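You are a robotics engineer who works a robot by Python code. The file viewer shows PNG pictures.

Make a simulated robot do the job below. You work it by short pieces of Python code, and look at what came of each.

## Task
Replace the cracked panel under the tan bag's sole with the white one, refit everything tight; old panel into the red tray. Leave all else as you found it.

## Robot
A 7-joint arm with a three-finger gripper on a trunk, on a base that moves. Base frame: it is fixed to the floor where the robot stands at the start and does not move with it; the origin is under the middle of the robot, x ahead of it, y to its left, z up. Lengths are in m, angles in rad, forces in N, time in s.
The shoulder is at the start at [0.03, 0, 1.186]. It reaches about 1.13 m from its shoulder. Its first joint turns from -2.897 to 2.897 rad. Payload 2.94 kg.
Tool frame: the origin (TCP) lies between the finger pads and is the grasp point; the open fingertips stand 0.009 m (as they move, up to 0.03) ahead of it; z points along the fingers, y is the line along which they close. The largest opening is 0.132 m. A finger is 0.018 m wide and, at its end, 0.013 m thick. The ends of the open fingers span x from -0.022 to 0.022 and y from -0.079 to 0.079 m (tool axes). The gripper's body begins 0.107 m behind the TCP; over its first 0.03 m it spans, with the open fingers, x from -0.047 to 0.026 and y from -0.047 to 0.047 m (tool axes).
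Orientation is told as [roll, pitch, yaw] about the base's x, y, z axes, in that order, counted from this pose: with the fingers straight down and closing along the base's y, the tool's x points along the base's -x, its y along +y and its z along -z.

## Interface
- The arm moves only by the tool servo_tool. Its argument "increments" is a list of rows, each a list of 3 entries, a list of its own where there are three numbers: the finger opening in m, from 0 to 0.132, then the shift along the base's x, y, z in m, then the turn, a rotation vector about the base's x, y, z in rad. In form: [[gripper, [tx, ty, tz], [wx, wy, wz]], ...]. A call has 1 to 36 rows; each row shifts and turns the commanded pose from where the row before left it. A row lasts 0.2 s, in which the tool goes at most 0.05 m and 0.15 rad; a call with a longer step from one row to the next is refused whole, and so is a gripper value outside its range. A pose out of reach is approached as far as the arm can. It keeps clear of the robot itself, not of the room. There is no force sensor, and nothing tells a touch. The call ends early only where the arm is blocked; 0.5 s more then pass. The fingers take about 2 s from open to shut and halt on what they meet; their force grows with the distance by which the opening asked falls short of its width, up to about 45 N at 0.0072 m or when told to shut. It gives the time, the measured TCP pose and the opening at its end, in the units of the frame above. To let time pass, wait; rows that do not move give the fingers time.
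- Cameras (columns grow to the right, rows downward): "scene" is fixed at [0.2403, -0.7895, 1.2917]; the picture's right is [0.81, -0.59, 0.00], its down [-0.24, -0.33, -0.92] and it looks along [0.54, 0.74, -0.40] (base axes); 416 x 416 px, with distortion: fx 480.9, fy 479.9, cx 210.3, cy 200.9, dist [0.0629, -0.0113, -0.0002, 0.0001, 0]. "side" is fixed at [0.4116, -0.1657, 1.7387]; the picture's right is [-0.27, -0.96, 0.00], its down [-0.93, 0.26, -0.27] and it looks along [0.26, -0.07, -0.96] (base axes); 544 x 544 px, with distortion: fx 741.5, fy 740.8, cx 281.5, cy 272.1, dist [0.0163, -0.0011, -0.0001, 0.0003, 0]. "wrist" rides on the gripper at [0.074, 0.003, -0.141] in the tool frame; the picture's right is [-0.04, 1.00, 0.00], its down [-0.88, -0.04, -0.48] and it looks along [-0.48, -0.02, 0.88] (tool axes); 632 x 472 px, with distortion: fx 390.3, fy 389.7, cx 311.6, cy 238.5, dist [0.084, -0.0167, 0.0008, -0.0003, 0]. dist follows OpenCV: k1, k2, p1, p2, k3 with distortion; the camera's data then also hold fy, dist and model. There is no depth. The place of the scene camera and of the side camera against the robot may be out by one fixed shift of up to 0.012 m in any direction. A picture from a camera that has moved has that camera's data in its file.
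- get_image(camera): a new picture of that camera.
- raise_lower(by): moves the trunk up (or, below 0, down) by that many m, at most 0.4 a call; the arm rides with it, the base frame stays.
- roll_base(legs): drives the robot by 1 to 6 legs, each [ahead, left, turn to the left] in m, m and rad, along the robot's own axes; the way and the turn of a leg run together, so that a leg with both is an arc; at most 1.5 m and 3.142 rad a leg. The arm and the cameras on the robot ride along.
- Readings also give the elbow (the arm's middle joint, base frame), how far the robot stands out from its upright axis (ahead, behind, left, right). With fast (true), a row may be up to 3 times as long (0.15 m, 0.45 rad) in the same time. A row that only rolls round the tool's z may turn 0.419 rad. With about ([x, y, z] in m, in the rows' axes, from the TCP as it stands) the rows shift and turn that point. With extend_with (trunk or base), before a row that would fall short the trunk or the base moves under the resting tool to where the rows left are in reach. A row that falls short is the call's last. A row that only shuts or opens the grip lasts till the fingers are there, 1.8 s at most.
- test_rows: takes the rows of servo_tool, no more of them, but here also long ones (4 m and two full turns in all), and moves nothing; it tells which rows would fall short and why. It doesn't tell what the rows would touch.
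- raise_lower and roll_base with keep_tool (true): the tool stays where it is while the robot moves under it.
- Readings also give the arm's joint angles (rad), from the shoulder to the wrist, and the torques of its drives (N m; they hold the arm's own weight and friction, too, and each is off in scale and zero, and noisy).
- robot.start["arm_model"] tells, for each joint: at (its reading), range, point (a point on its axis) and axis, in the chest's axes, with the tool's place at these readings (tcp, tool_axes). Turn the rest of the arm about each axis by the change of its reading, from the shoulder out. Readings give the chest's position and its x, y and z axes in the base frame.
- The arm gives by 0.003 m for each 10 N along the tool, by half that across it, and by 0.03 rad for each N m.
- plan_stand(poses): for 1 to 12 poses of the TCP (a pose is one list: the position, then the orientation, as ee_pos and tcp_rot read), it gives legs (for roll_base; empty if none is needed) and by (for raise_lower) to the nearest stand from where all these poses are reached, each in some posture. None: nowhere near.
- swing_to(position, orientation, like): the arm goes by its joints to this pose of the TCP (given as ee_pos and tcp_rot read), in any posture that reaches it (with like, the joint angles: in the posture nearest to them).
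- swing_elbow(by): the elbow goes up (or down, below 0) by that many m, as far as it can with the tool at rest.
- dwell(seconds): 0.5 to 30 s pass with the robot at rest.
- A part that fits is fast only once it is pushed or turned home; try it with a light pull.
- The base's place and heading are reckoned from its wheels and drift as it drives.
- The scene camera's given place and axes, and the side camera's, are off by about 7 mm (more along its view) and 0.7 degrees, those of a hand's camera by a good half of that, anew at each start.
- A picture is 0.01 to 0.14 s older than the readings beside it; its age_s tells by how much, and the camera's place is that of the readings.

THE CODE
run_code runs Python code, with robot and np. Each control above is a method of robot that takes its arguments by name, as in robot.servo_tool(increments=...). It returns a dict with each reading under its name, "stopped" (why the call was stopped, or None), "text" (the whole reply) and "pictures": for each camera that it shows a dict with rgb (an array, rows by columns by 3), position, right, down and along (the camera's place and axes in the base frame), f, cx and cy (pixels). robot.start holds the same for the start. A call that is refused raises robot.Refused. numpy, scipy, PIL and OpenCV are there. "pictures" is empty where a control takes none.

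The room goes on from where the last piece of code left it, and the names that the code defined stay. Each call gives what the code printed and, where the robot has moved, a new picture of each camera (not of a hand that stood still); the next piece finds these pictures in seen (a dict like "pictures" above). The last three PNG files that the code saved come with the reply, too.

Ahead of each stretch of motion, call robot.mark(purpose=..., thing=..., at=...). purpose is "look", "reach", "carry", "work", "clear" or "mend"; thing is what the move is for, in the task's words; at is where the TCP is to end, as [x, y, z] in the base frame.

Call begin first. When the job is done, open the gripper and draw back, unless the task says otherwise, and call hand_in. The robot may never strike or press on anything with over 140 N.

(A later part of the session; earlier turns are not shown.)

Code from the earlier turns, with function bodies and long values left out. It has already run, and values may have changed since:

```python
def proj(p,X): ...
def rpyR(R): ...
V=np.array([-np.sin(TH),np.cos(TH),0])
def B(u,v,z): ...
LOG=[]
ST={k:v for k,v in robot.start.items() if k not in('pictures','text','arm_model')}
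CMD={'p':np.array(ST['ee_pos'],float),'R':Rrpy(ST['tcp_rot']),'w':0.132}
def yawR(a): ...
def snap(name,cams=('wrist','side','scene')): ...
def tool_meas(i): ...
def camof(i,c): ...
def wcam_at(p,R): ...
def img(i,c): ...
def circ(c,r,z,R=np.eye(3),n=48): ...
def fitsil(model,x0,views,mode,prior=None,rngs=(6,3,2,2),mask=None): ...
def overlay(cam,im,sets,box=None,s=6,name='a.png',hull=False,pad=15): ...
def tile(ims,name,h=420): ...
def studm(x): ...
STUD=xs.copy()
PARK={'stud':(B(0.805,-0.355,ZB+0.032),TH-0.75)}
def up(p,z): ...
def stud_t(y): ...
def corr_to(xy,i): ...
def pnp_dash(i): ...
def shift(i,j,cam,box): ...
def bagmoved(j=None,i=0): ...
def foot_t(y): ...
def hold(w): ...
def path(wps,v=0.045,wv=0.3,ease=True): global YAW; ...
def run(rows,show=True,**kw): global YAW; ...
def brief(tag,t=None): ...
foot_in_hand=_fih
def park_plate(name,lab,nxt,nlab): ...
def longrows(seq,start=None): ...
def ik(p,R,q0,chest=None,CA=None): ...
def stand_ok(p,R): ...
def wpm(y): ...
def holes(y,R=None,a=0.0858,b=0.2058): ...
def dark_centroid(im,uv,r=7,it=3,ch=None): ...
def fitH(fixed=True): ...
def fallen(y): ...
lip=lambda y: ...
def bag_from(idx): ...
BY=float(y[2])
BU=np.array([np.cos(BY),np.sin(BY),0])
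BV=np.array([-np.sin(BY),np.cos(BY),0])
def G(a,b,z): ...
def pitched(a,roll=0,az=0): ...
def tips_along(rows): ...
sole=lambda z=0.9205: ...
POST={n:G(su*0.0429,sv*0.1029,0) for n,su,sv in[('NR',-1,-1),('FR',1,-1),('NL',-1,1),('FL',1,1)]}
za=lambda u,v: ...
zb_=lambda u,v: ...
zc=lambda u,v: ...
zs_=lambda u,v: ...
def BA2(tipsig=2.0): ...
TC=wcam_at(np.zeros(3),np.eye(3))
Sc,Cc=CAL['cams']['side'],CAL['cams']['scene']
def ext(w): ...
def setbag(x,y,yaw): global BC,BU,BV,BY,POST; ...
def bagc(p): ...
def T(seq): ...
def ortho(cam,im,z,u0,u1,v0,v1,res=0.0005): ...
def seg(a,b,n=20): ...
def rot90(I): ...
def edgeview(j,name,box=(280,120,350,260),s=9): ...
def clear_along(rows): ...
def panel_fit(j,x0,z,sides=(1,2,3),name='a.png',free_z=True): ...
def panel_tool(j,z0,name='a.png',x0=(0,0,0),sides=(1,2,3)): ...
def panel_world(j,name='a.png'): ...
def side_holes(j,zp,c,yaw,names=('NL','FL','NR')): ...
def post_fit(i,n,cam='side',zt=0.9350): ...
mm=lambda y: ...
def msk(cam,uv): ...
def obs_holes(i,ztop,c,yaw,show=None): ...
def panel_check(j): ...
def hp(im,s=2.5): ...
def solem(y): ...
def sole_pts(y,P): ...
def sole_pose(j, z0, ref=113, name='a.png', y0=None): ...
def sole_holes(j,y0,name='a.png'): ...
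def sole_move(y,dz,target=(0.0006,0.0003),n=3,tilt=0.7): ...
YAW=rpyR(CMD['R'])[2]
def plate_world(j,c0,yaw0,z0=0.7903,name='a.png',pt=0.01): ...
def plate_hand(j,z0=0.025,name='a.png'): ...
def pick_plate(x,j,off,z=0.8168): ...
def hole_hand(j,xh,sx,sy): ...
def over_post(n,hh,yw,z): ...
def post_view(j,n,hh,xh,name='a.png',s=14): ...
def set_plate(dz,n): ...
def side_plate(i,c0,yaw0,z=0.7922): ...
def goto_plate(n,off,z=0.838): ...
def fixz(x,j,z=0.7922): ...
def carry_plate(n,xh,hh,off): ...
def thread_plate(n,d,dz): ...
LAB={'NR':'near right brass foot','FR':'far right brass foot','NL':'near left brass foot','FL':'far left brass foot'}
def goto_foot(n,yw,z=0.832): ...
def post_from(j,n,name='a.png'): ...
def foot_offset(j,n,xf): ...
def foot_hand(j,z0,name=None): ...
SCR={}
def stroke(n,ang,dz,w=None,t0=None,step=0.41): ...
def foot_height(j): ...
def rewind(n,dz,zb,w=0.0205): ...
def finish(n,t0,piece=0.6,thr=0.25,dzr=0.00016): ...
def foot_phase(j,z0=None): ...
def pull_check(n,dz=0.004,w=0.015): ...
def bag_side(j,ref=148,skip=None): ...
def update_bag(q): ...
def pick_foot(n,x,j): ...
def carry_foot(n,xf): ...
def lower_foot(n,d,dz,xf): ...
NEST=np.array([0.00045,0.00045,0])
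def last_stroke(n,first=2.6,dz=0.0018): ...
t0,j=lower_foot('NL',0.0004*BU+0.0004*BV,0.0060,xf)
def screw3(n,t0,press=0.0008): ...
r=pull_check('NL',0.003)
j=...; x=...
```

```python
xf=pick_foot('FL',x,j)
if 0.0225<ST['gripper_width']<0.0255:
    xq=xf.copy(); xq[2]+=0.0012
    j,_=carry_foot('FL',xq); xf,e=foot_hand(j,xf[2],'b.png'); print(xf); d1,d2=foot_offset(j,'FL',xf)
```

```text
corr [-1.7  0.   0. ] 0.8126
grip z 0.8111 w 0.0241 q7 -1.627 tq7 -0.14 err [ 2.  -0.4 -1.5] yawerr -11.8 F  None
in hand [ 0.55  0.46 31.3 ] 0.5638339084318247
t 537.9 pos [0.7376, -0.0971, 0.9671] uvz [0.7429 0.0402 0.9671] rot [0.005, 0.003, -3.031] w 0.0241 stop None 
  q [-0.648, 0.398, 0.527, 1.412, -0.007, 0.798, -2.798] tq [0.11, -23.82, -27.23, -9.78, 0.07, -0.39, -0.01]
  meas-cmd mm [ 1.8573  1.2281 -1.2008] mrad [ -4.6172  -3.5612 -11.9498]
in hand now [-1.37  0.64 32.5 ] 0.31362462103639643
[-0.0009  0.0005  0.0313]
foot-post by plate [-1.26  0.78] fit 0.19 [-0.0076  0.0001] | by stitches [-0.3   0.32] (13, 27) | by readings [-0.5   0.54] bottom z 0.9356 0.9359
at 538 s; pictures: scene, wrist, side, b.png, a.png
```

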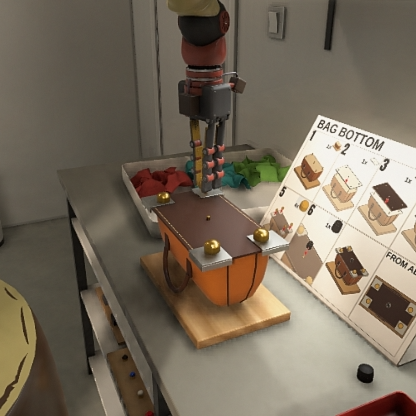

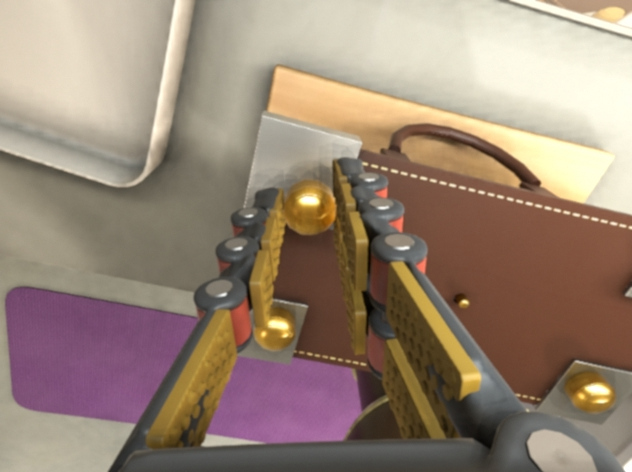

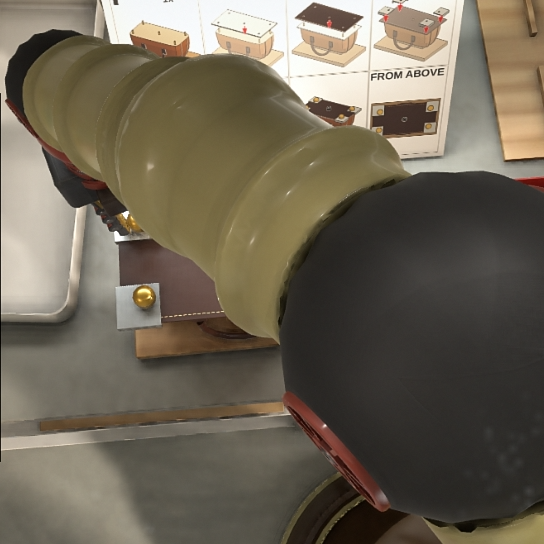

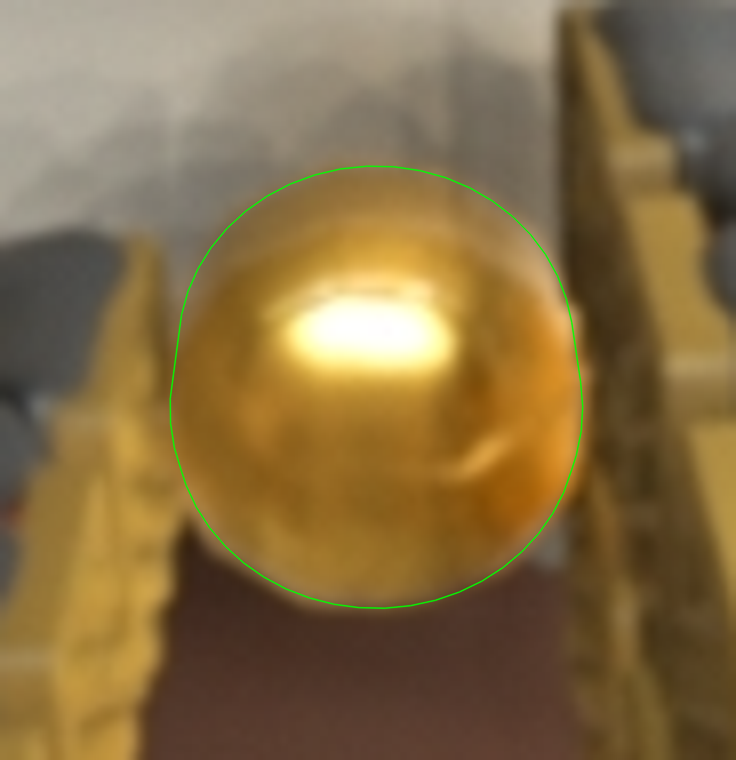

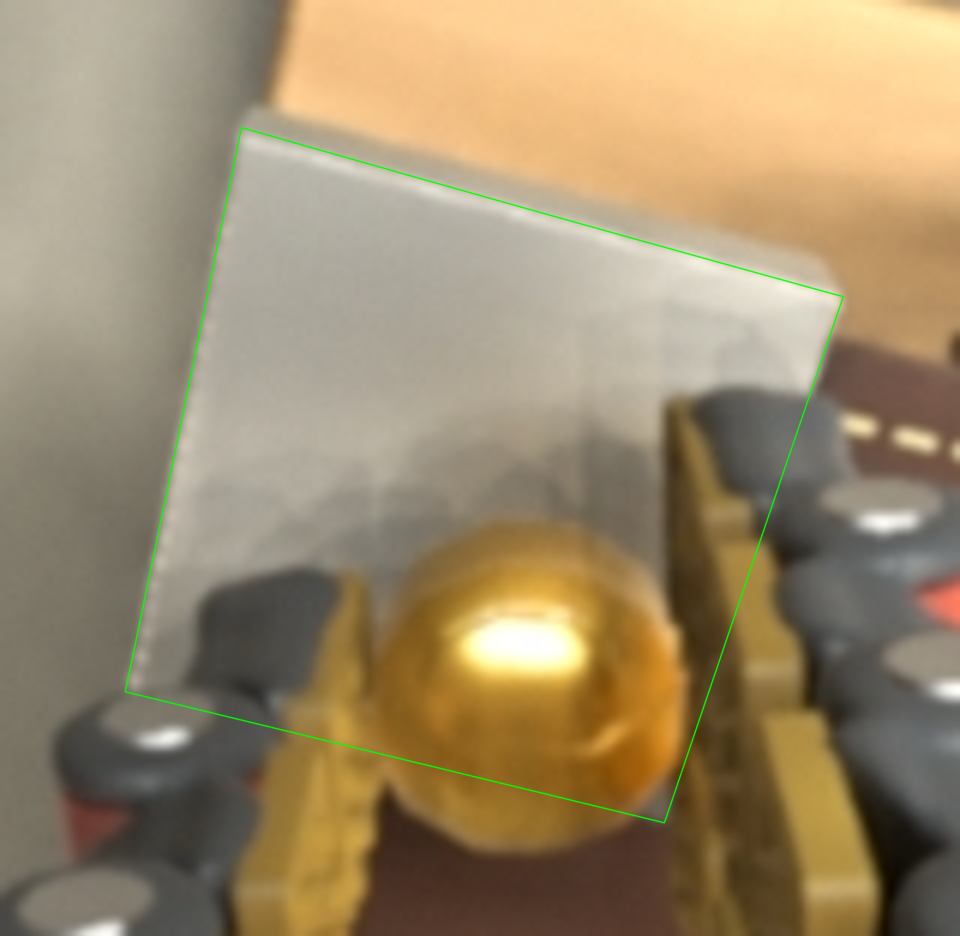

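```python
idx={l[0]:i for i,l in enumerate(LOG)}
ii=[idx['foot gripped FL'],idx['foot over post FL'],idx['foot gripped NL'],idx['foot over post NL']]
ims=[overlay(TC,img(i,'wrist'),[foot_t([0.0003,0.0005,0.030])],hull=True,box=(272,168,347,245),s=6,name=None) for i in ii]
tile(ims,'a.png',462)
for i in ii+[idx['foot gripped FR'],idx['foot over post FR'],idx['foot gripped NR'],idx['foot over post NR']]: print(LOG[i][0],foot_in_hand(i,0.031)[0],LOG[i][2]['gripper_width'],tool_meas(i)[0][2],LOG[i][2]['ee_pos'][2])
```

```text
foot gripped FL [0.0004 0.0328] 0.0241 0.8125008088549174 0.8111
foot over post FL [0.0005 0.031 ] 0.0241 0.9669088981533105 0.9671
foot gripped NL [0.0004 0.0306] 0.0237 0.8107991003878966 0.8109
foot over post NL [0.0005 0.0309] 0.0237 0.9647707766021518 0.9648
foot gripped FR [0.0004 0.0332] 0.0244 0.8112780436189458 0.8124
foot over post FR [0.0004 0.0341] 0.0244 0.9675054065253522 0.9678
foot gripped NR [0.0004 0.0319] 0.0237 0.8111614792480206 0.8106
foot over post NR [0.0004 0.0323] 0.0237 0.9751469939995986 0.9757
at 538 s; pictures: a.png
```

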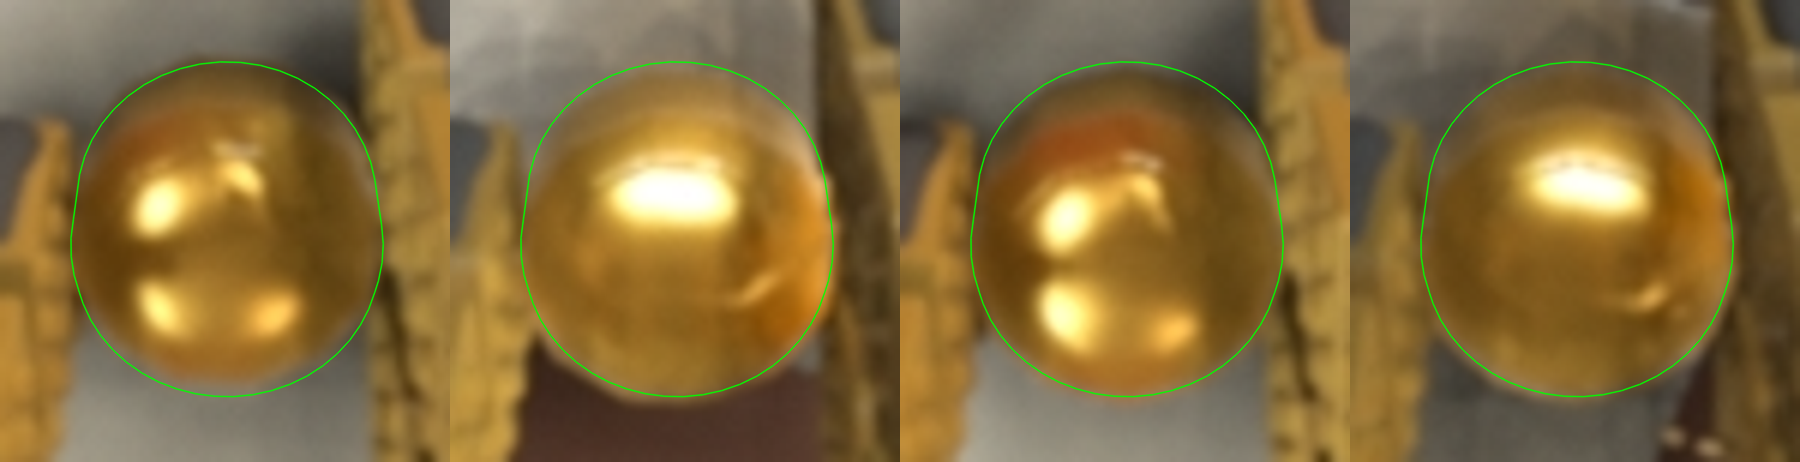

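```python
t0,j=lower_foot('FL',0.0012*BU-0.0006*BV,0.0062,xf)
```

```text
down z 0.9625 w 0.0241 q7 -2.803 tq7 -0.06 err [ 0.8 -0.6  0.4] yawerr -11.9 F [ 2.1 -0.2 -4.8] None
foot-post by plate [-0.28 -0.02] fit 0.16 [-0.0019  0.0002] | by stitches [ 0.64 -0.58] (12, 26) | by readings [-0.51 -1.28] bottom z 0.931 0.9313
[-0.001   0.0003  0.0313]
at 539 s; pictures: scene, wrist, side, a.png
```

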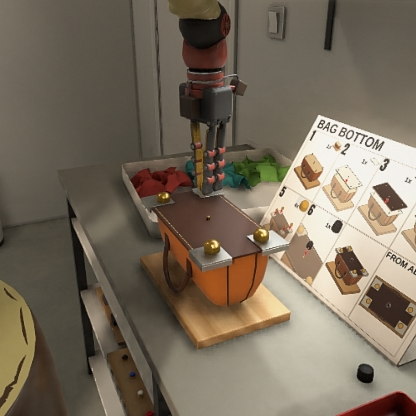

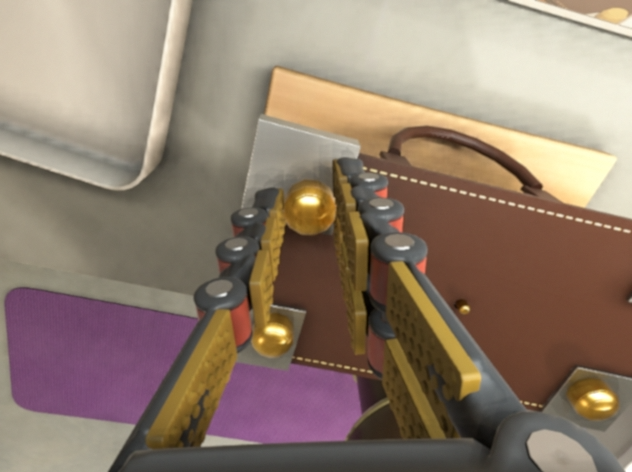

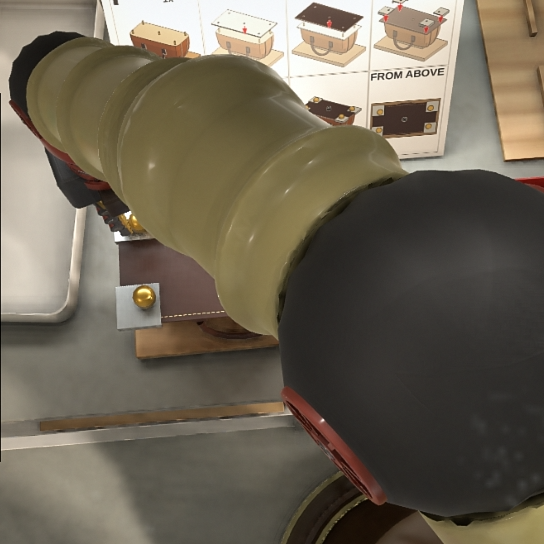

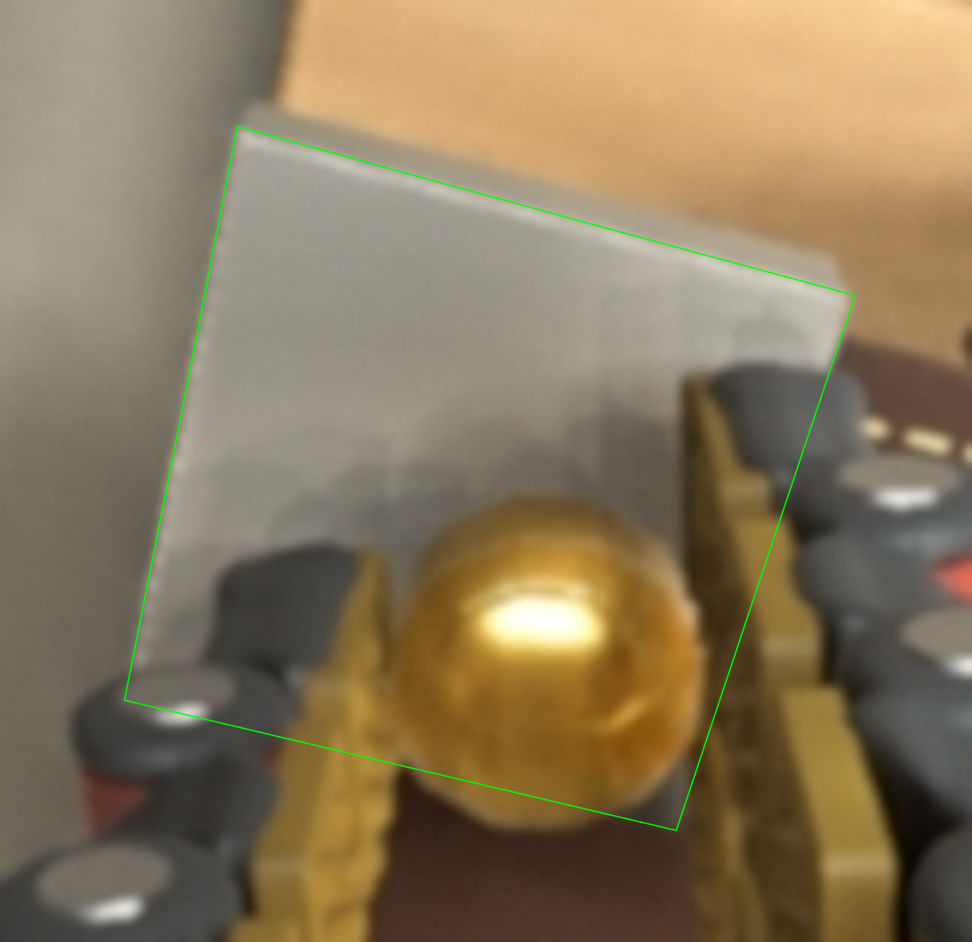

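```python
SCR['FL']=0
run([[0.015,[0,0,-0.0006],[0,0,0]]],show=False)
N0=NEST.copy(); NEST=np.array([-0.0006,0.0004,0])
j=stroke('FL',2.85-ST['joint angles'][6],-0.0008,t0=t0); NEST=N0
print('   h',np.round(foot_height(j-1),4),np.round(foot_height(j),4),tool_meas(j)[0]); bagmoved()
tile([img(j-1,'scene')[170:210,188:228],img(j,'scene')[170:210,188:228],img(1,'scene')[170:210,188:228]],'a.png',560)
```

```text
turned 5.65 z 0.9575 w 0.0241 q7 2.847 tq7 -0.06 err [ 1.7  0.1 -3.2] yawerr -13.1 F [1.7 0.6 2.9] None
   h [0.0282 0.9341 0.9344] [0.0277 0.93   0.9305] [ 0.7378 -0.0985  0.9577]
board NR [-1.   0.6] board FR [-0.46  0.8 ] bag [-0.84  0.82] ref tray [-0.    0.01]
at 543 s; pictures: scene, wrist, side, a.png
```

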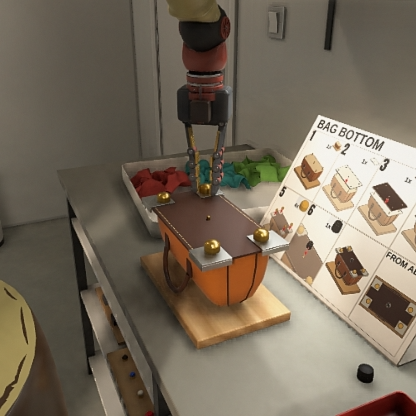

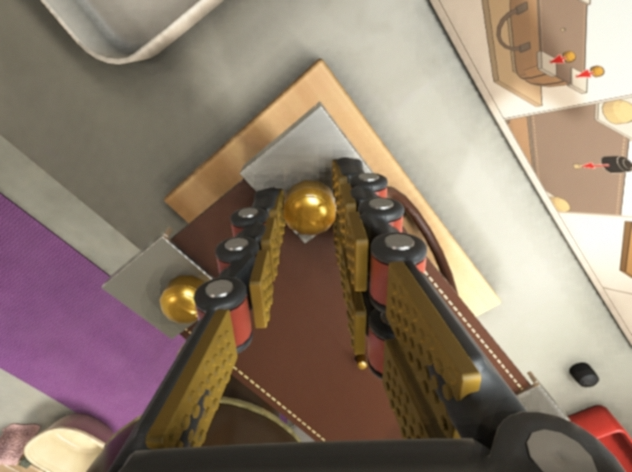

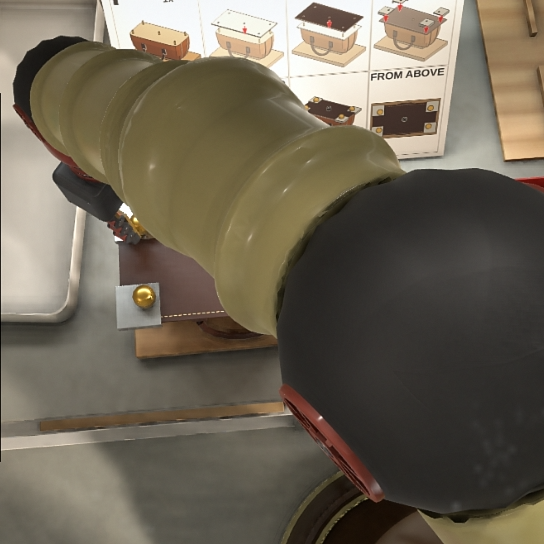

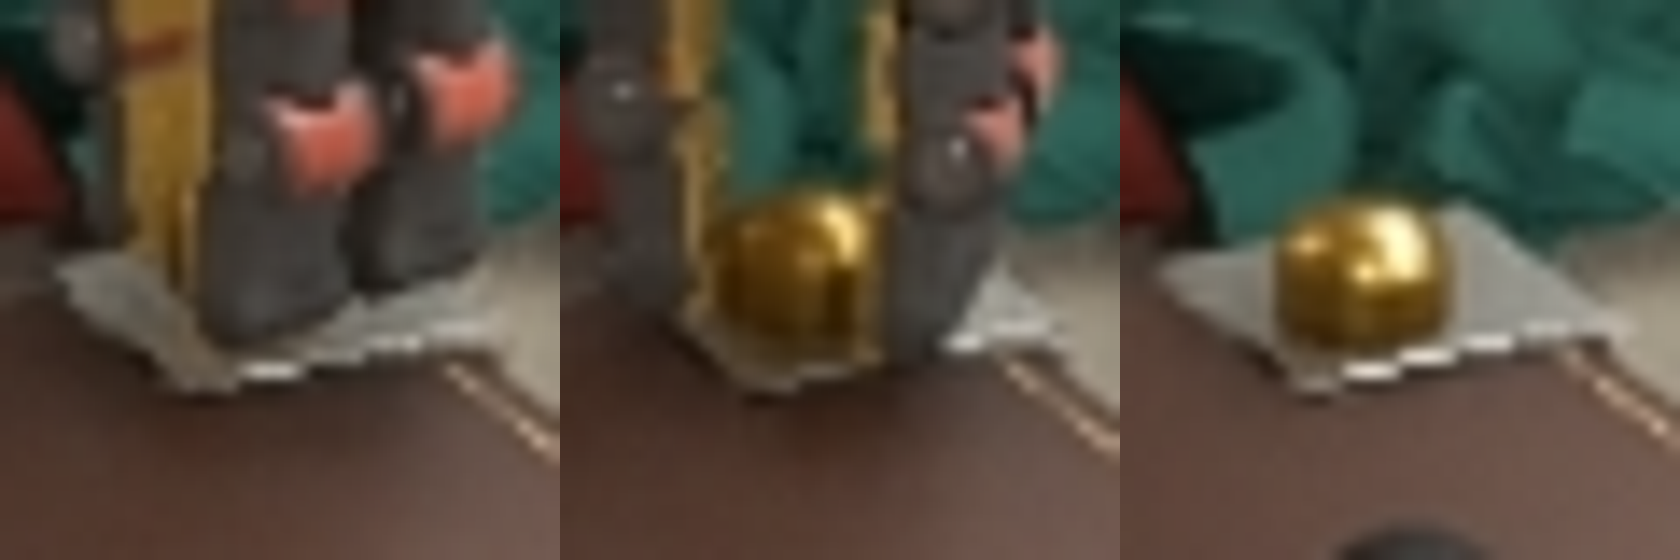

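```python
for zb,dz in ((0.9295,0.0),(0.9284,0.0006)):
    t0=rewind('FL',dz,zb,w=0.015)
    j=stroke('FL',2.85-ST['joint angles'][6],-0.0012,t0=t0); print('   h',np.round(foot_height(j),4),np.round(foot_phase(j-1),3),np.round(foot_phase(j),3))
bagmoved()
```

```text
corr [-0.6  0.9  0. ] 0.25 z 0.9595
grip z 0.9598 w 0.0239 q7 -2.852 tq7 -0.12 err [ 1.8  0.2 -0.9] yawerr -7.9 F [-0.7  2.5 -0.6] None
   h [0.0291 0.9302 0.9304]
turned 11.36 z 0.9587 w 0.0237 q7 2.848 tq7 0.04 err [ 2.5  0.  -0.8] yawerr -13.1 F [ 1.1  1.7 -2.1] None
   h [0.0298 0.9286 0.9288] [0.16  0.319 0.055] [0.218 0.428 0.056]
  corr [ 0.3 -0.3  0. ] 0.29 z 0.9571
grip z 0.957 w 0.0242 q7 -2.847 tq7 -0.04 err [ 2.   0.4 -3.1] yawerr -12.9 F [-1.4  0.7 -0.8] None
   h [0.0282 0.929  0.9298]
turned 17.05 z 0.9574 w 0.0242 q7 2.85 tq7 -0.04 err [ 2.   0.4 -1.5] yawerr -15.1 F [ 2.8  0.5 -2.5] None
   h [0.029  0.928  0.9281] [0.211 0.36  0.045] [0.254 0.464 0.095]
board NR [-1.07  0.7 ] board FR [-0.28  0.76] bag [-0.88  0.9 ] ref tray [0.   0.01]
at 560 s; pictures: scene, wrist, side
```

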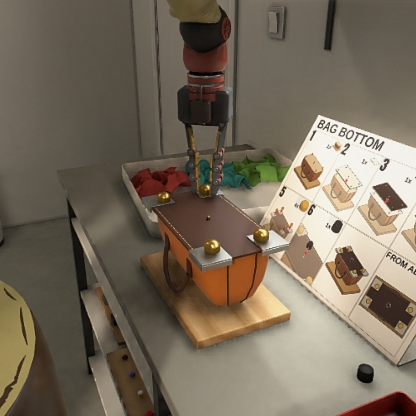

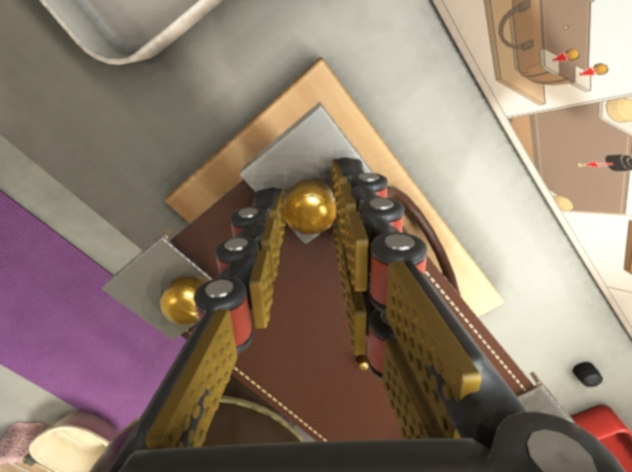

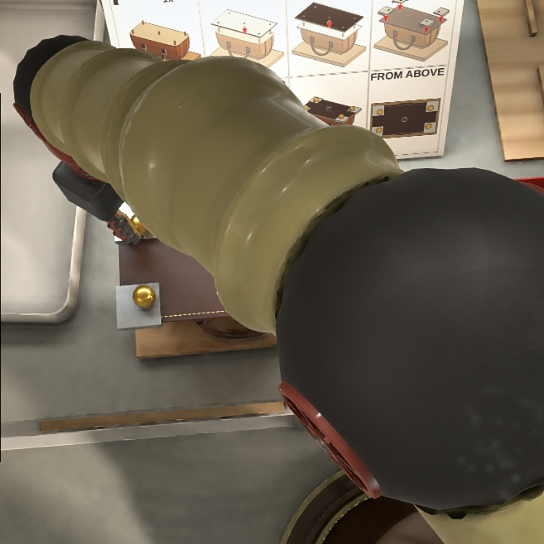

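```python
print(last_stroke('FL',first=3.3,dz=0.0016)); bagmoved()
```

```text
corr [-0.5  0.4  0. ] 0.25 z 0.958
grip z 0.9585 w 0.0236 q7 -2.843 tq7 0.0 err [ 2.3  0.4 -2. ] yawerr -15.9 F [-1.1  3.1 -0.6] None
   h [0.0302 0.9277 0.9276]
turned 20.35 z 0.9589 w 0.0243 q7 0.438 tq7 0.11 err [ 0.1  1.7 -1.3] yawerr -5.1 F [ 2.9  1.8 -0.5] None
   phase [-0.032  0.494  0.117]
turned 20.61 z 0.9587 w 0.0239 q7 0.695 tq7 0.1 err [ 0.4 -0.  -1.5] yawerr -2.1 F [1.5 1.3 0.3] None
   phase [0.212 0.48  0.116] d -0.014
turned 20.88 z 0.9587 w 0.0239 q7 0.967 tq7 0.16 err [ 0.7 -0.1 -1.5] yawerr -6.1 F [2.3 1.3 0.1] None
   phase [-0.035  0.488  0.14 ] d 0.009
turned 21.14 z 0.9575 w 0.0245 q7 1.222 tq7 0.14 err [ 0.9  2.1 -2.7] yawerr -7.1 F [ 1.8 -1.1  0.9] None
   phase [0.21  0.47  0.125] d -0.018
3
board NR [-0.94  0.59] board FR [-0.36  0.78] bag [-0.87  0.89] ref tray [-0.  0.]
at 570 s; pictures: scene, wrist, side, a.png
```

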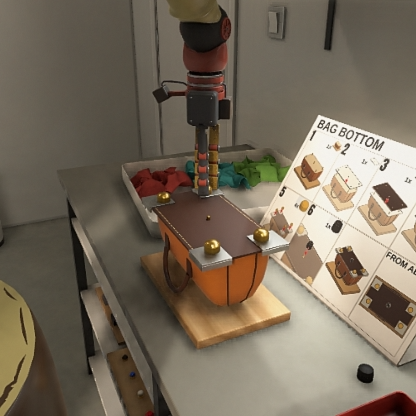

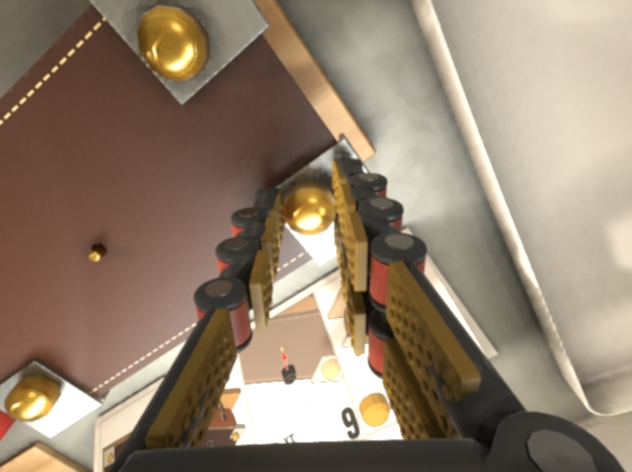

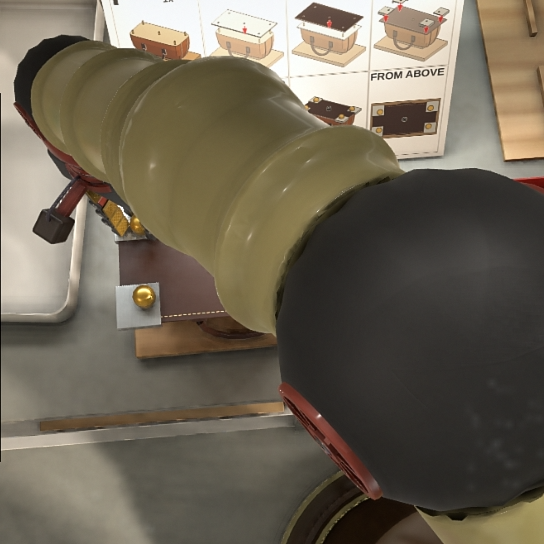

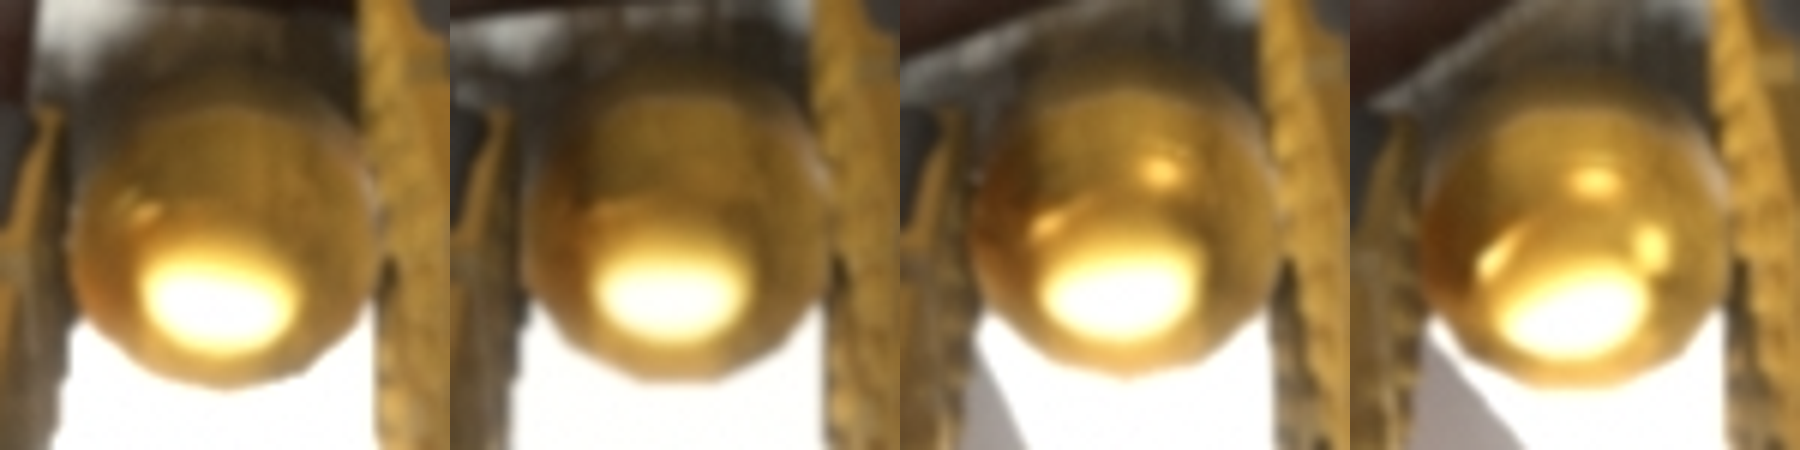

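```python
for i in (3,4,5,6,7,8,9,10): print(LOG[i][0],tool_meas(i)[0],np.round(rpyR(tool_meas(i)[1]),3),LOG[i][2]['gripper_width'],LOG[i][2]['joint torques'])
r=pull_check('FL',0.002)
if r<0.0015:
    robot.mark(purpose="clear",thing=LAB['FL'],at=up(CMD['p'],0.986).tolist())
    run([[0.036,[0,0,0],[0,0,0]]],show=False)
    q,e=fitsil(lambda y:studm([y[0],y[1],0.7812,STUD[3],STUD[4],STUD[5]]),PARK['stud'][0][:2],[(Sc,img(148,'side'))],'rgb',rngs=(4,2,2)); print(q,e)
    yw=PARK['stud'][1]; c=np.r_[q,0.834]-yawR(yw)@NEST; p0=CMD['p'].copy(); print(YAW,yw)
    robot.mark(purpose="reach",thing="black stud",at=up(c,0.8115).tolist())
    run(path([(up(p0,0.986),None,0.036,0.015),(B(0.785,-0.30,0.988),yw,0.036),(up(c,0.91),yw,0.036),(c,yw,0.036,0.03)])); snap('over stud 2'); j=len(LOG)-1
    cw=camof(j,'wrist'); m=lambda y:studm([y[0],y[1],0.7812,STUD[3],STUD[4],STUD[5]])
    xs,e=fitsil(m,q,[(cw,img(j,'wrist'))],'rgb',rngs=(6,3,2)); print(xs,e); overlay(cw,img(j,'wrist'),[m(xs)],hull=True,s=8,pad=20)
    qb=bag_side(j); print(qb*1000); update_bag(qb)
```

```text
at stud [ 0.6777 -0.192   0.953 ] [ 0.     0.002 -0.175] 0.0364 [0.26, -19.56, -24.83, -8.95, 0.2, -0.4, -0.12]
stud gripped [ 0.678  -0.1915  0.9532] [ 0.002  0.003 -0.177] 0.0211 [-0.19, -19.7, -26.23, -9.84, 0.05, -0.8, -0.1]
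stud pull [ 0.678  -0.1915  0.9532] [ 0.     0.002 -0.177] 0.0211 [-1.71, -22.97, -29.33, -10.38, 0.49, -0.36, -0.07]
stud turn [ 0.6781 -0.1922  0.954 ] [0.003 0.005 0.222] 0.0211 [-0.64, -19.38, -25.04, -9.47, -0.26, -0.28, 0.02]
stud lift [ 0.678  -0.1915  0.9575] [0.003 0.004 0.221] 0.0211 [-0.35, -19.74, -25.12, -8.13, 0.03, -0.21, -0.02]
over stud park [ 0.726  -0.5003  0.9308] [-0.002 -0.002 -0.936] 0.0211 [-0.6, -21.13, -25.8, -9.23, 0.0, -0.38, -0.06]
stud down [ 0.726  -0.4979  0.81  ] [-0.001 -0.005 -0.936] 0.0211 [-0.3, -23.23, -24.81, -6.78, 0.08, -0.4, 0.0]
stud released [ 0.7273 -0.4975  0.81  ] [-0.003 -0.002 -0.937] 0.0381 [-0.42, -20.76, -23.75, -6.65, 0.32, -0.8, -0.02]
pull z 0.9575 w 0.0245 q7 1.22 tq7 0.1 err [ 1.   2.1 -4.7] yawerr -9.1 F [ 1.2 -1.6  3.2] None
  rose mm 0.4
[ 0.7266 -0.4969] 0.10303529740830442
-0.7788723806904176 -0.935
t 575.5 pos [0.7295, -0.4976, 0.8307] uvz [ 0.8086 -0.3549  0.8307] rot [-0.005, 0.002, -0.948] w 0.036 stop None 
  q [0.033, 0.473, 0.675, 1.473, -0.002, 0.518, 0.717] tq [-0.69, -22.95, -25.18, -7.74, 0.03, -0.32, 0.01]
  meas-cmd mm [ 3.029 -0.058 -3.3  ] mrad [ -1.326    5.2194 -12.995 ]
[ 0.7276 -0.4965] 0.2741447236054313
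[ -0.2798   0.2114  -6.247  992.5687]
at 575 s; pictures: scene, wrist, side, a.png
```

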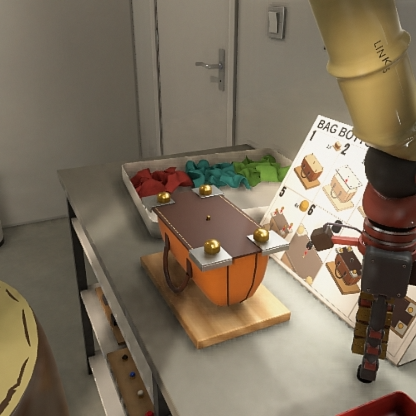

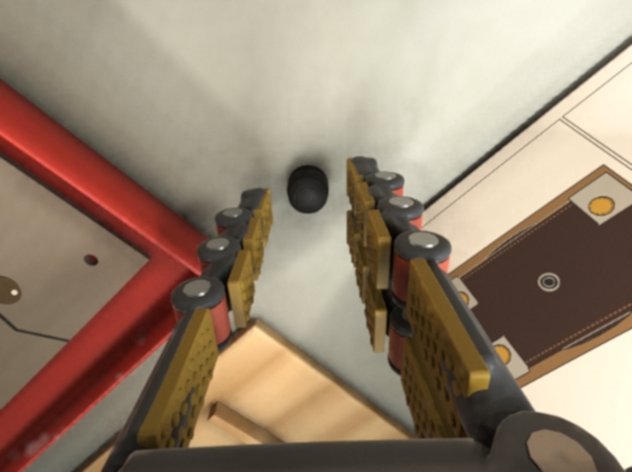

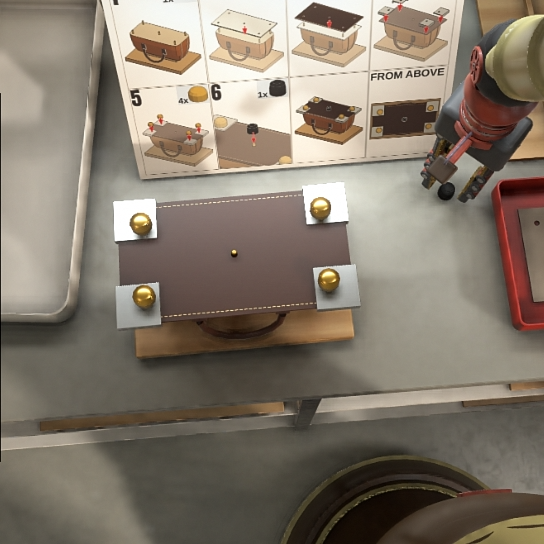

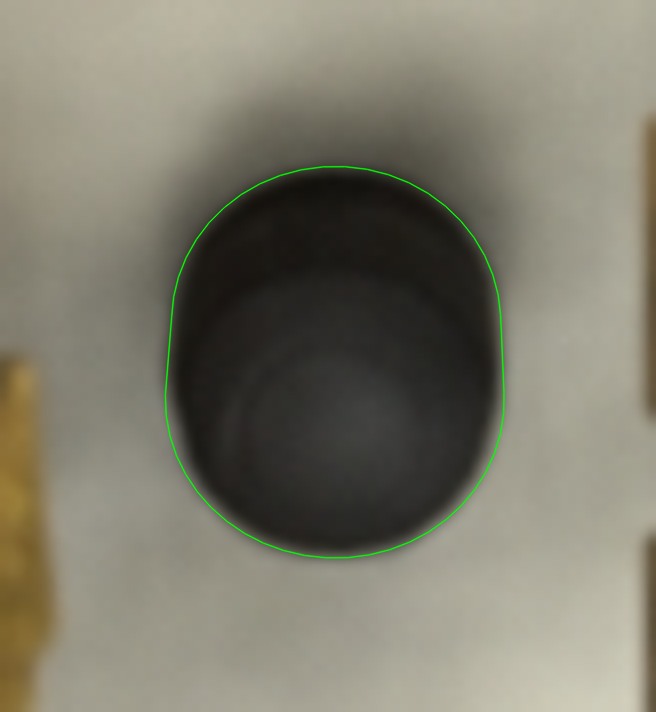

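```python
d,p=corr_to(xs,j); t=CMD['p']+d; t[2]=0.8136-(p[2]-CMD['p'][2]); print('corr',(d*1000).round(1),t[2])
run(path([(up(t,t[2]+0.010),YAW+0.012,0.036,0.01),(t,None,0.036,0.007)])+[[0.012,[0,0,0],[0,0,0]]]+hold(0.012),show=False); brief('grip'); snap('stud gripped 2'); j=len(LOG)-1
def stud_hand(j,z0,name=None):
    x,e=fitsil(lambda y:stud_t([y[0],y[1],z0]),[0.0003,0.0004],[(TC,img(j,'wrist'))],'rgb',prior=[1,0.001],rngs=(4,2,2),mask=lambda uv,N:np.abs(N[:,1])>0.4)
    x=np.r_[x,z0]
    if name: overlay(TC,img(j,'wrist'),[stud_t(x)],hull=True,s=8,pad=20,name=name)
    return x,e
xsd,e=stud_hand(j,tool_meas(j)[0][2]-0.7812,'b.png'); print(xsd*1000,e)
for i in (4,6,7,8,9): print(LOG[i][0],stud_hand(i,0.0294)[0]*1000)
ims=[]
for i in range(155,j):
    if 'wrist' not in LOG[i][1]: continue
    p,R=tool_meas(i)
    if not(0.94<p[2]<0.99): continue
    c=camof(i,'wrist'); uv=proj(c,up(POST['C'],0.927)[None])[0]
    if not(20<uv[0]<610 and 20<uv[1]<420): continue
    if 140<uv[1] and np.interp(uv[1],[140,250,420],[215,180,90])<uv[0]<np.interp(uv[1],[140,250,420],[425,480,560]): continue
    pp,RR,nn,ee=pnp_dash(i)
    if min(nn)<10: continue
    c=wcam_at(pp,RR); m=lambda y:np.vstack([circ([y[0],y[1],0],0.003,0.9233),circ([y[0],y[1],0],0.003,0.9283),circ([y[0],y[1],0],0.002,0.9293)])
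    q,e=fitsil(m,POST['C'][:2],[(c,img(i,'wrist'))],'gold',rngs=(3,2,1.5),mask=lambda uv,N:(N@(proj(c,up(POST['C'],0.93)[None])[0]-proj(c,up(POST['C'],0.92)[None])[0]))>-1)
    print(i,LOG[i][0],round(rpyR(R)[2],2),(bagc(np.r_[q,0])[:2]*1000).round(2),nn,round(e,2)); ims.append(overlay(c,img(i,'wrist'),[m(q)],hull=True,s=10,pad=8,name=None))
tile(ims[::max(1,len(ims)//6)],'a.png',260)
```

```text
corr [-1.4  0.5  0. ] 0.8162475677200965
grip z 0.8145 w 0.0212 q7 0.695 tq7 -0.02 err [ 0.9  1.  -1.7] yawerr -15.0 F  None
[-0.1662  0.5096 33.2437] 0.21718680374641508
stud gripped [ 0.203   0.4514 29.4   ]
stud turn [ 0.1668  0.4345 29.4   ]
stud lift [ 0.1817  0.4316 29.4   ]
over stud park [ 0.2236  0.5293 29.4   ]
stud down [ 0.3953  0.4981 29.4   ]
162 NR plate over post -0.18 [-1.95 -2.03] (21, 16) 0.08
163 NR plate threaded -0.18 [2.14 1.1 ] (21, 18) 0.08
164 NR plate set -0.18 [2.22 1.08] (19, 18) 0.08
186 tight grip NR -1.1 [1.57 0.31] (11, 14) 0.12
187 tight step -1.22 [1.49 0.11] (10, 13) 0.11
196 foot over post FR 2.94 [-0.34  1.27] (24, 23) 0.1
197 foot on tip FR 2.94 [-0.43  1.22] (24, 22) 0.13
198 foot turned FR -2.71 [-0.05  0.59] (17, 16) 0.22
199 foot wound FR 2.97 [-0.43  1.27] (23, 21) 0.17
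200 foot regrip FR 2.97 [-0.34  1.12] (24, 21) 0.18
201 foot turned FR -2.73 [-0.24  0.64] (17, 17) 0.13
202 foot wound FR 2.99 [-0.25  1.24] (24, 21) 0.26
203 foot regrip FR 2.98 [-0.37  1.28] (23, 21) 0.14
204 foot turned FR -2.72 [0.61 0.23] (17, 17) 0.28
205 foot wound FR 2.98 [-0.4  1.2] (24, 21) 0.15
206 foot regrip FR 2.97 [-0.38  1.36] (23, 21) 0.08
207 foot turned FR 0.38 [1.1  1.14] (12, 14) 0.37
225 foot turned NL 0.79 [ 1.62 -0.19] (11, 13) 0.14
226 tight step 0.53 [ 1.9  -0.42] (14, 16) 0.09
227 tight step 0.27 [ 2.07 -0.64] (21, 19) 0.07
228 tight step 0.0 [ 2.31 -1.02] (21, 19) 0.08
229 tight step -0.25 [ 2.39 -1.27] (22, 25) 0.07
248 tight step -0.79 [ 1.02 -1.24] (10, 23) 0.37
249 pull FL -0.79 [ 1.15 -1.4 ] (10, 22) 0.23
at 578 s; pictures: scene, wrist, side, b.png, a.png
```

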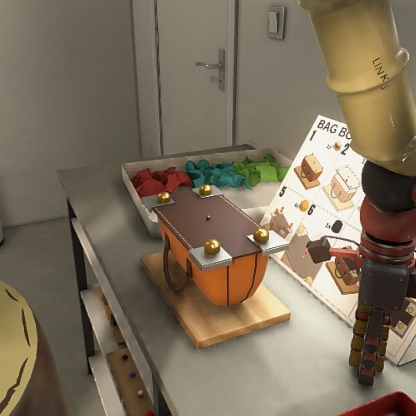

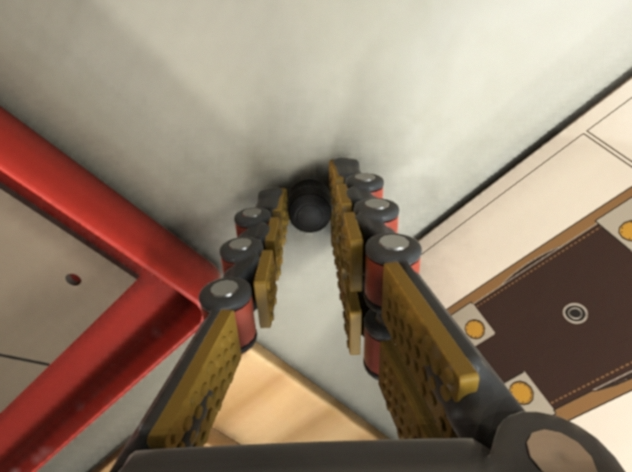

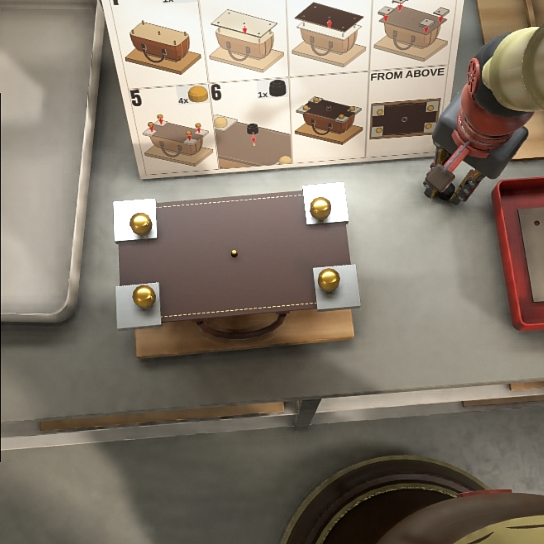

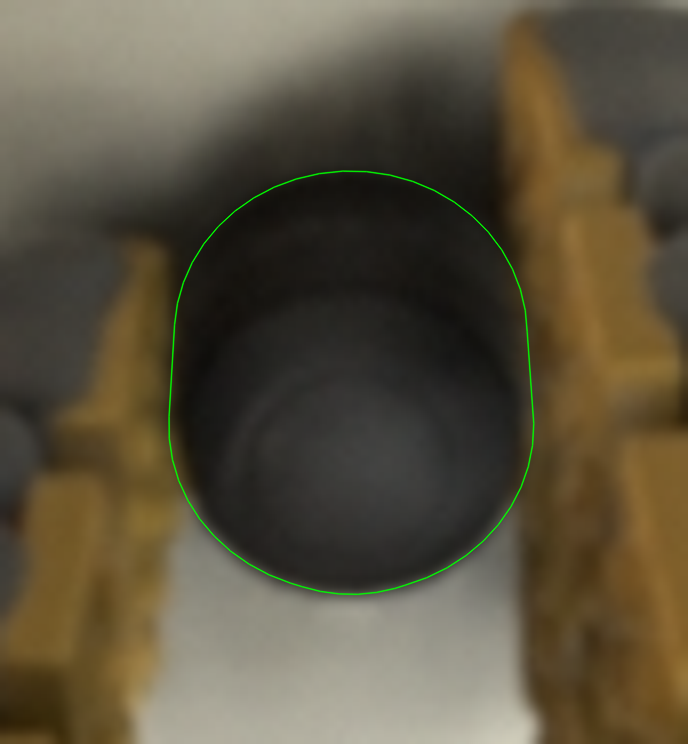

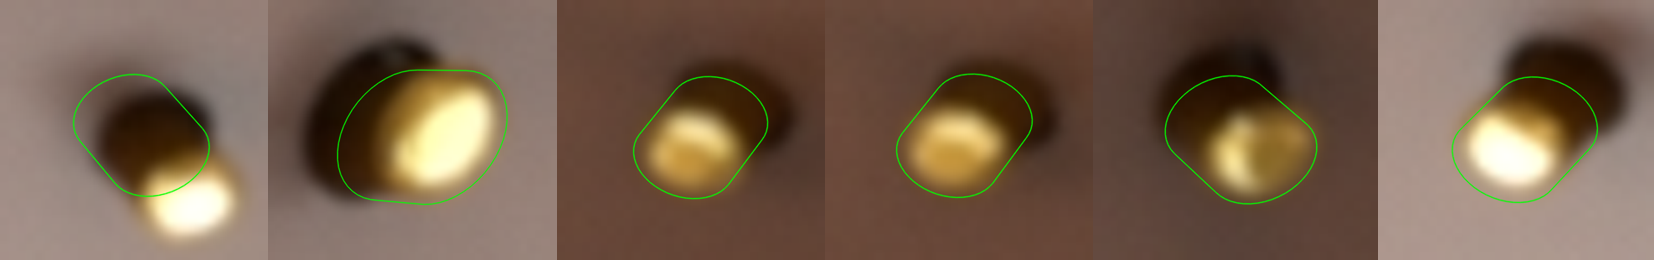

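```python
for i in (4,6):
    pp,RR,nn,ee=pnp_dash(i); print(i,(bagc(pp+RR@[0.0002,0.00045,0.0294])*1000).round(2),nn)
xsd=np.array([0.0,0.0005,0.0328]); PC=G(0.00095,0.0,0)
yw=0.222+0.012; off=tool_meas(j)[0]-CMD['p']; print(off)
tgt=PC-yawR(yw)@xsd-np.array([0.0015,0.0003,0]); tgt[2]=0.9345+xsd[2]+0.0022; p0=CMD['p'].copy(); y0=YAW
robot.mark(purpose="carry",thing="black stud",at=up(tgt,0.956).tolist())
run(path([(up(p0,0.85),None,0.012,0.02),(B(0.775,-0.33,0.96),y0+0.2*(yw-y0),0.012),(B(0.72,-0.24,0.995),y0+0.6*(yw-y0),0.012),(up(tgt,0.992)-V*0.01,yw,0.012),(tgt,yw,0.012,0.008)])); snap('stud over post'); j=len(LOG)-1
def stud_offset(j):
    x2,e=stud_hand(j,xsd[2],'b.png'); pp,RR,nn,ee=pnp_dash(j); p,R=tool_meas(j)
    print('in hand',(x2*1000).round(2),'| stud-post by stitches',((pp+RR@x2-PC)@np.c_[BU,BV]*1000).round(2),nn,'| readings',((p+R@x2-PC)@np.c_[BU,BV]*1000).round(2),'bottom',(pp+RR@x2)[2].round(4),(p+R@x2)[2].round(4))
    overlay(Cc,img(j,'scene'),[studm(np.r_[pp+RR@x2,STUD[3:]]),np.vstack([circ(PC,0.003,0.9233),circ(PC,0.003,0.931)])],hull=True,s=14,pad=15,name='c.png')
stud_offset(j)
```

```text
4 [  0.13   0.21 923.86] (30, 17)
6 [  0.14  -0.28 924.98] (25, 17)
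[ 0.001   0.001  -0.0018]
t 581.5 pos [0.6783, -0.1933, 0.9665] uvz [ 0.7023 -0.0652  0.9665] rot [-0.002, 0.001, 0.226] w 0.0212 stop None 
  q [-0.534, 0.195, 0.614, 1.648, -0.002, 0.681, 0.112] tq [0.07, -19.93, -25.5, -8.72, 0.06, -0.29, -0.11]
  meas-cmd mm [ 2.988  -0.2962 -3.    ] mrad [-2.1753  0.5177 -7.999 ]
in hand [-0.1   0.48 32.8 ] | stud-post by stitches [0.29 0.11] (24, 19) | readings [1.29 0.21] bottom 0.9345 0.9346
at 582 s; pictures: scene, wrist, side, b.png, c.png
```

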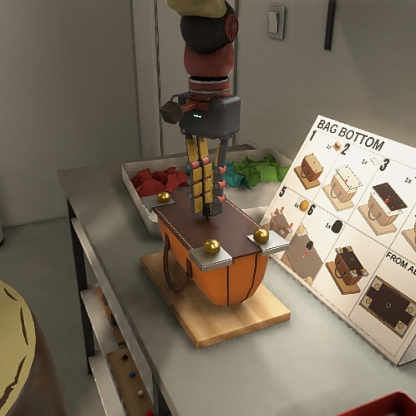

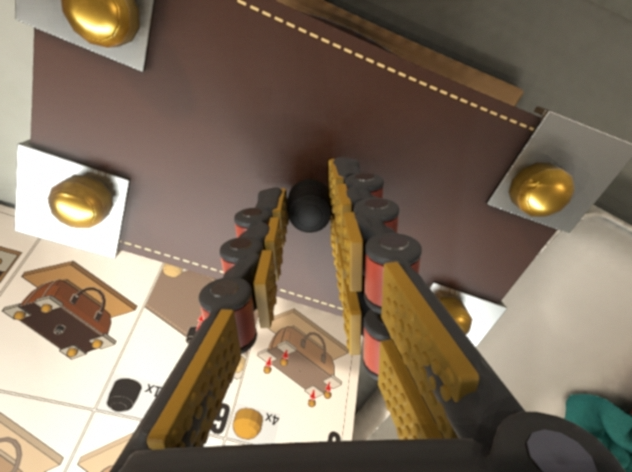

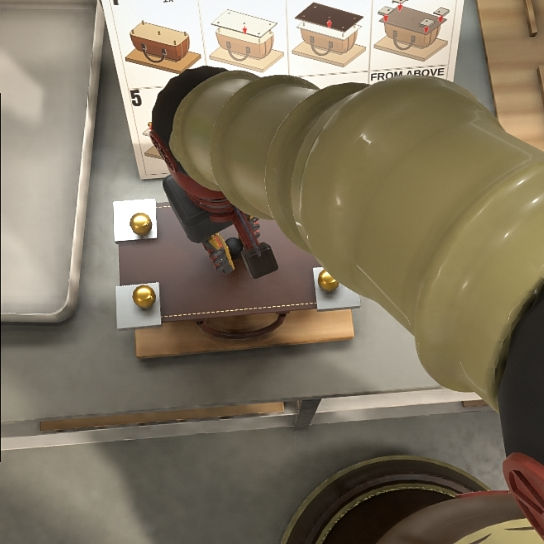

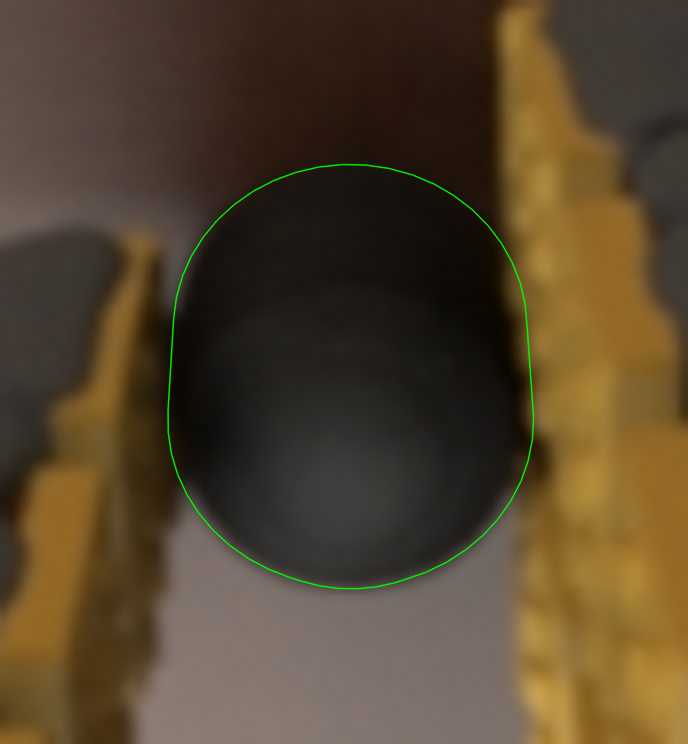

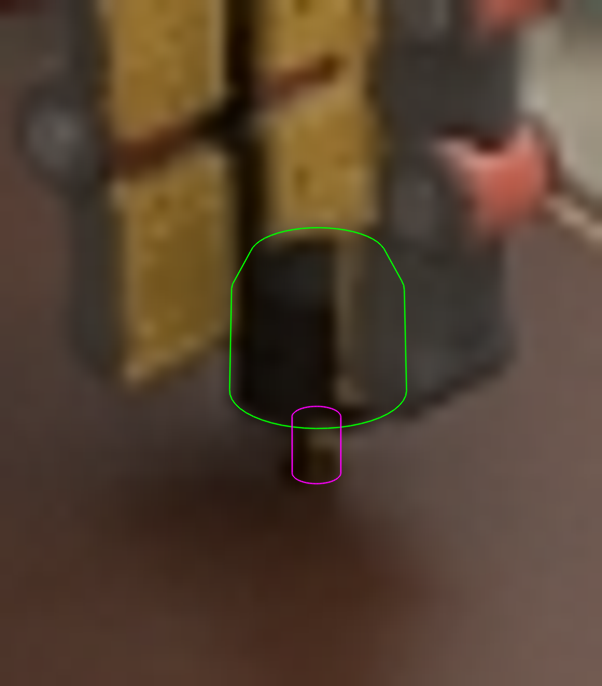

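```python
t0=ST['joint torques']
robot.mark(purpose="work",thing="black stud: press home",at=up(CMD['p'],0.956).tolist())
run([[0.012,(-0.0005*BU+[0,0,-0.001]).tolist(),[0,0,0]]]+[[0.012,[0,0,-0.002],[0,0,0]]]*3,show=False); brief('down',t0); snap('stud on tip'); j=len(LOG)-1; stud_offset(j)
```

```text
down z 0.9601 w 0.0212 q7 0.11 tq7 -0.12 err [ 2.3  0.  -2.4] yawerr -8.0 F [ 0.6  0.6 -2. ] None
in hand [-0.09  0.38 32.8 ] | stud-post by stitches [ 0.01 -0.58] (25, 18) | readings [ 0.12 -0.21] bottom 0.9285 0.9276
at 583 s; pictures: scene, wrist, side, b.png, c.png
```

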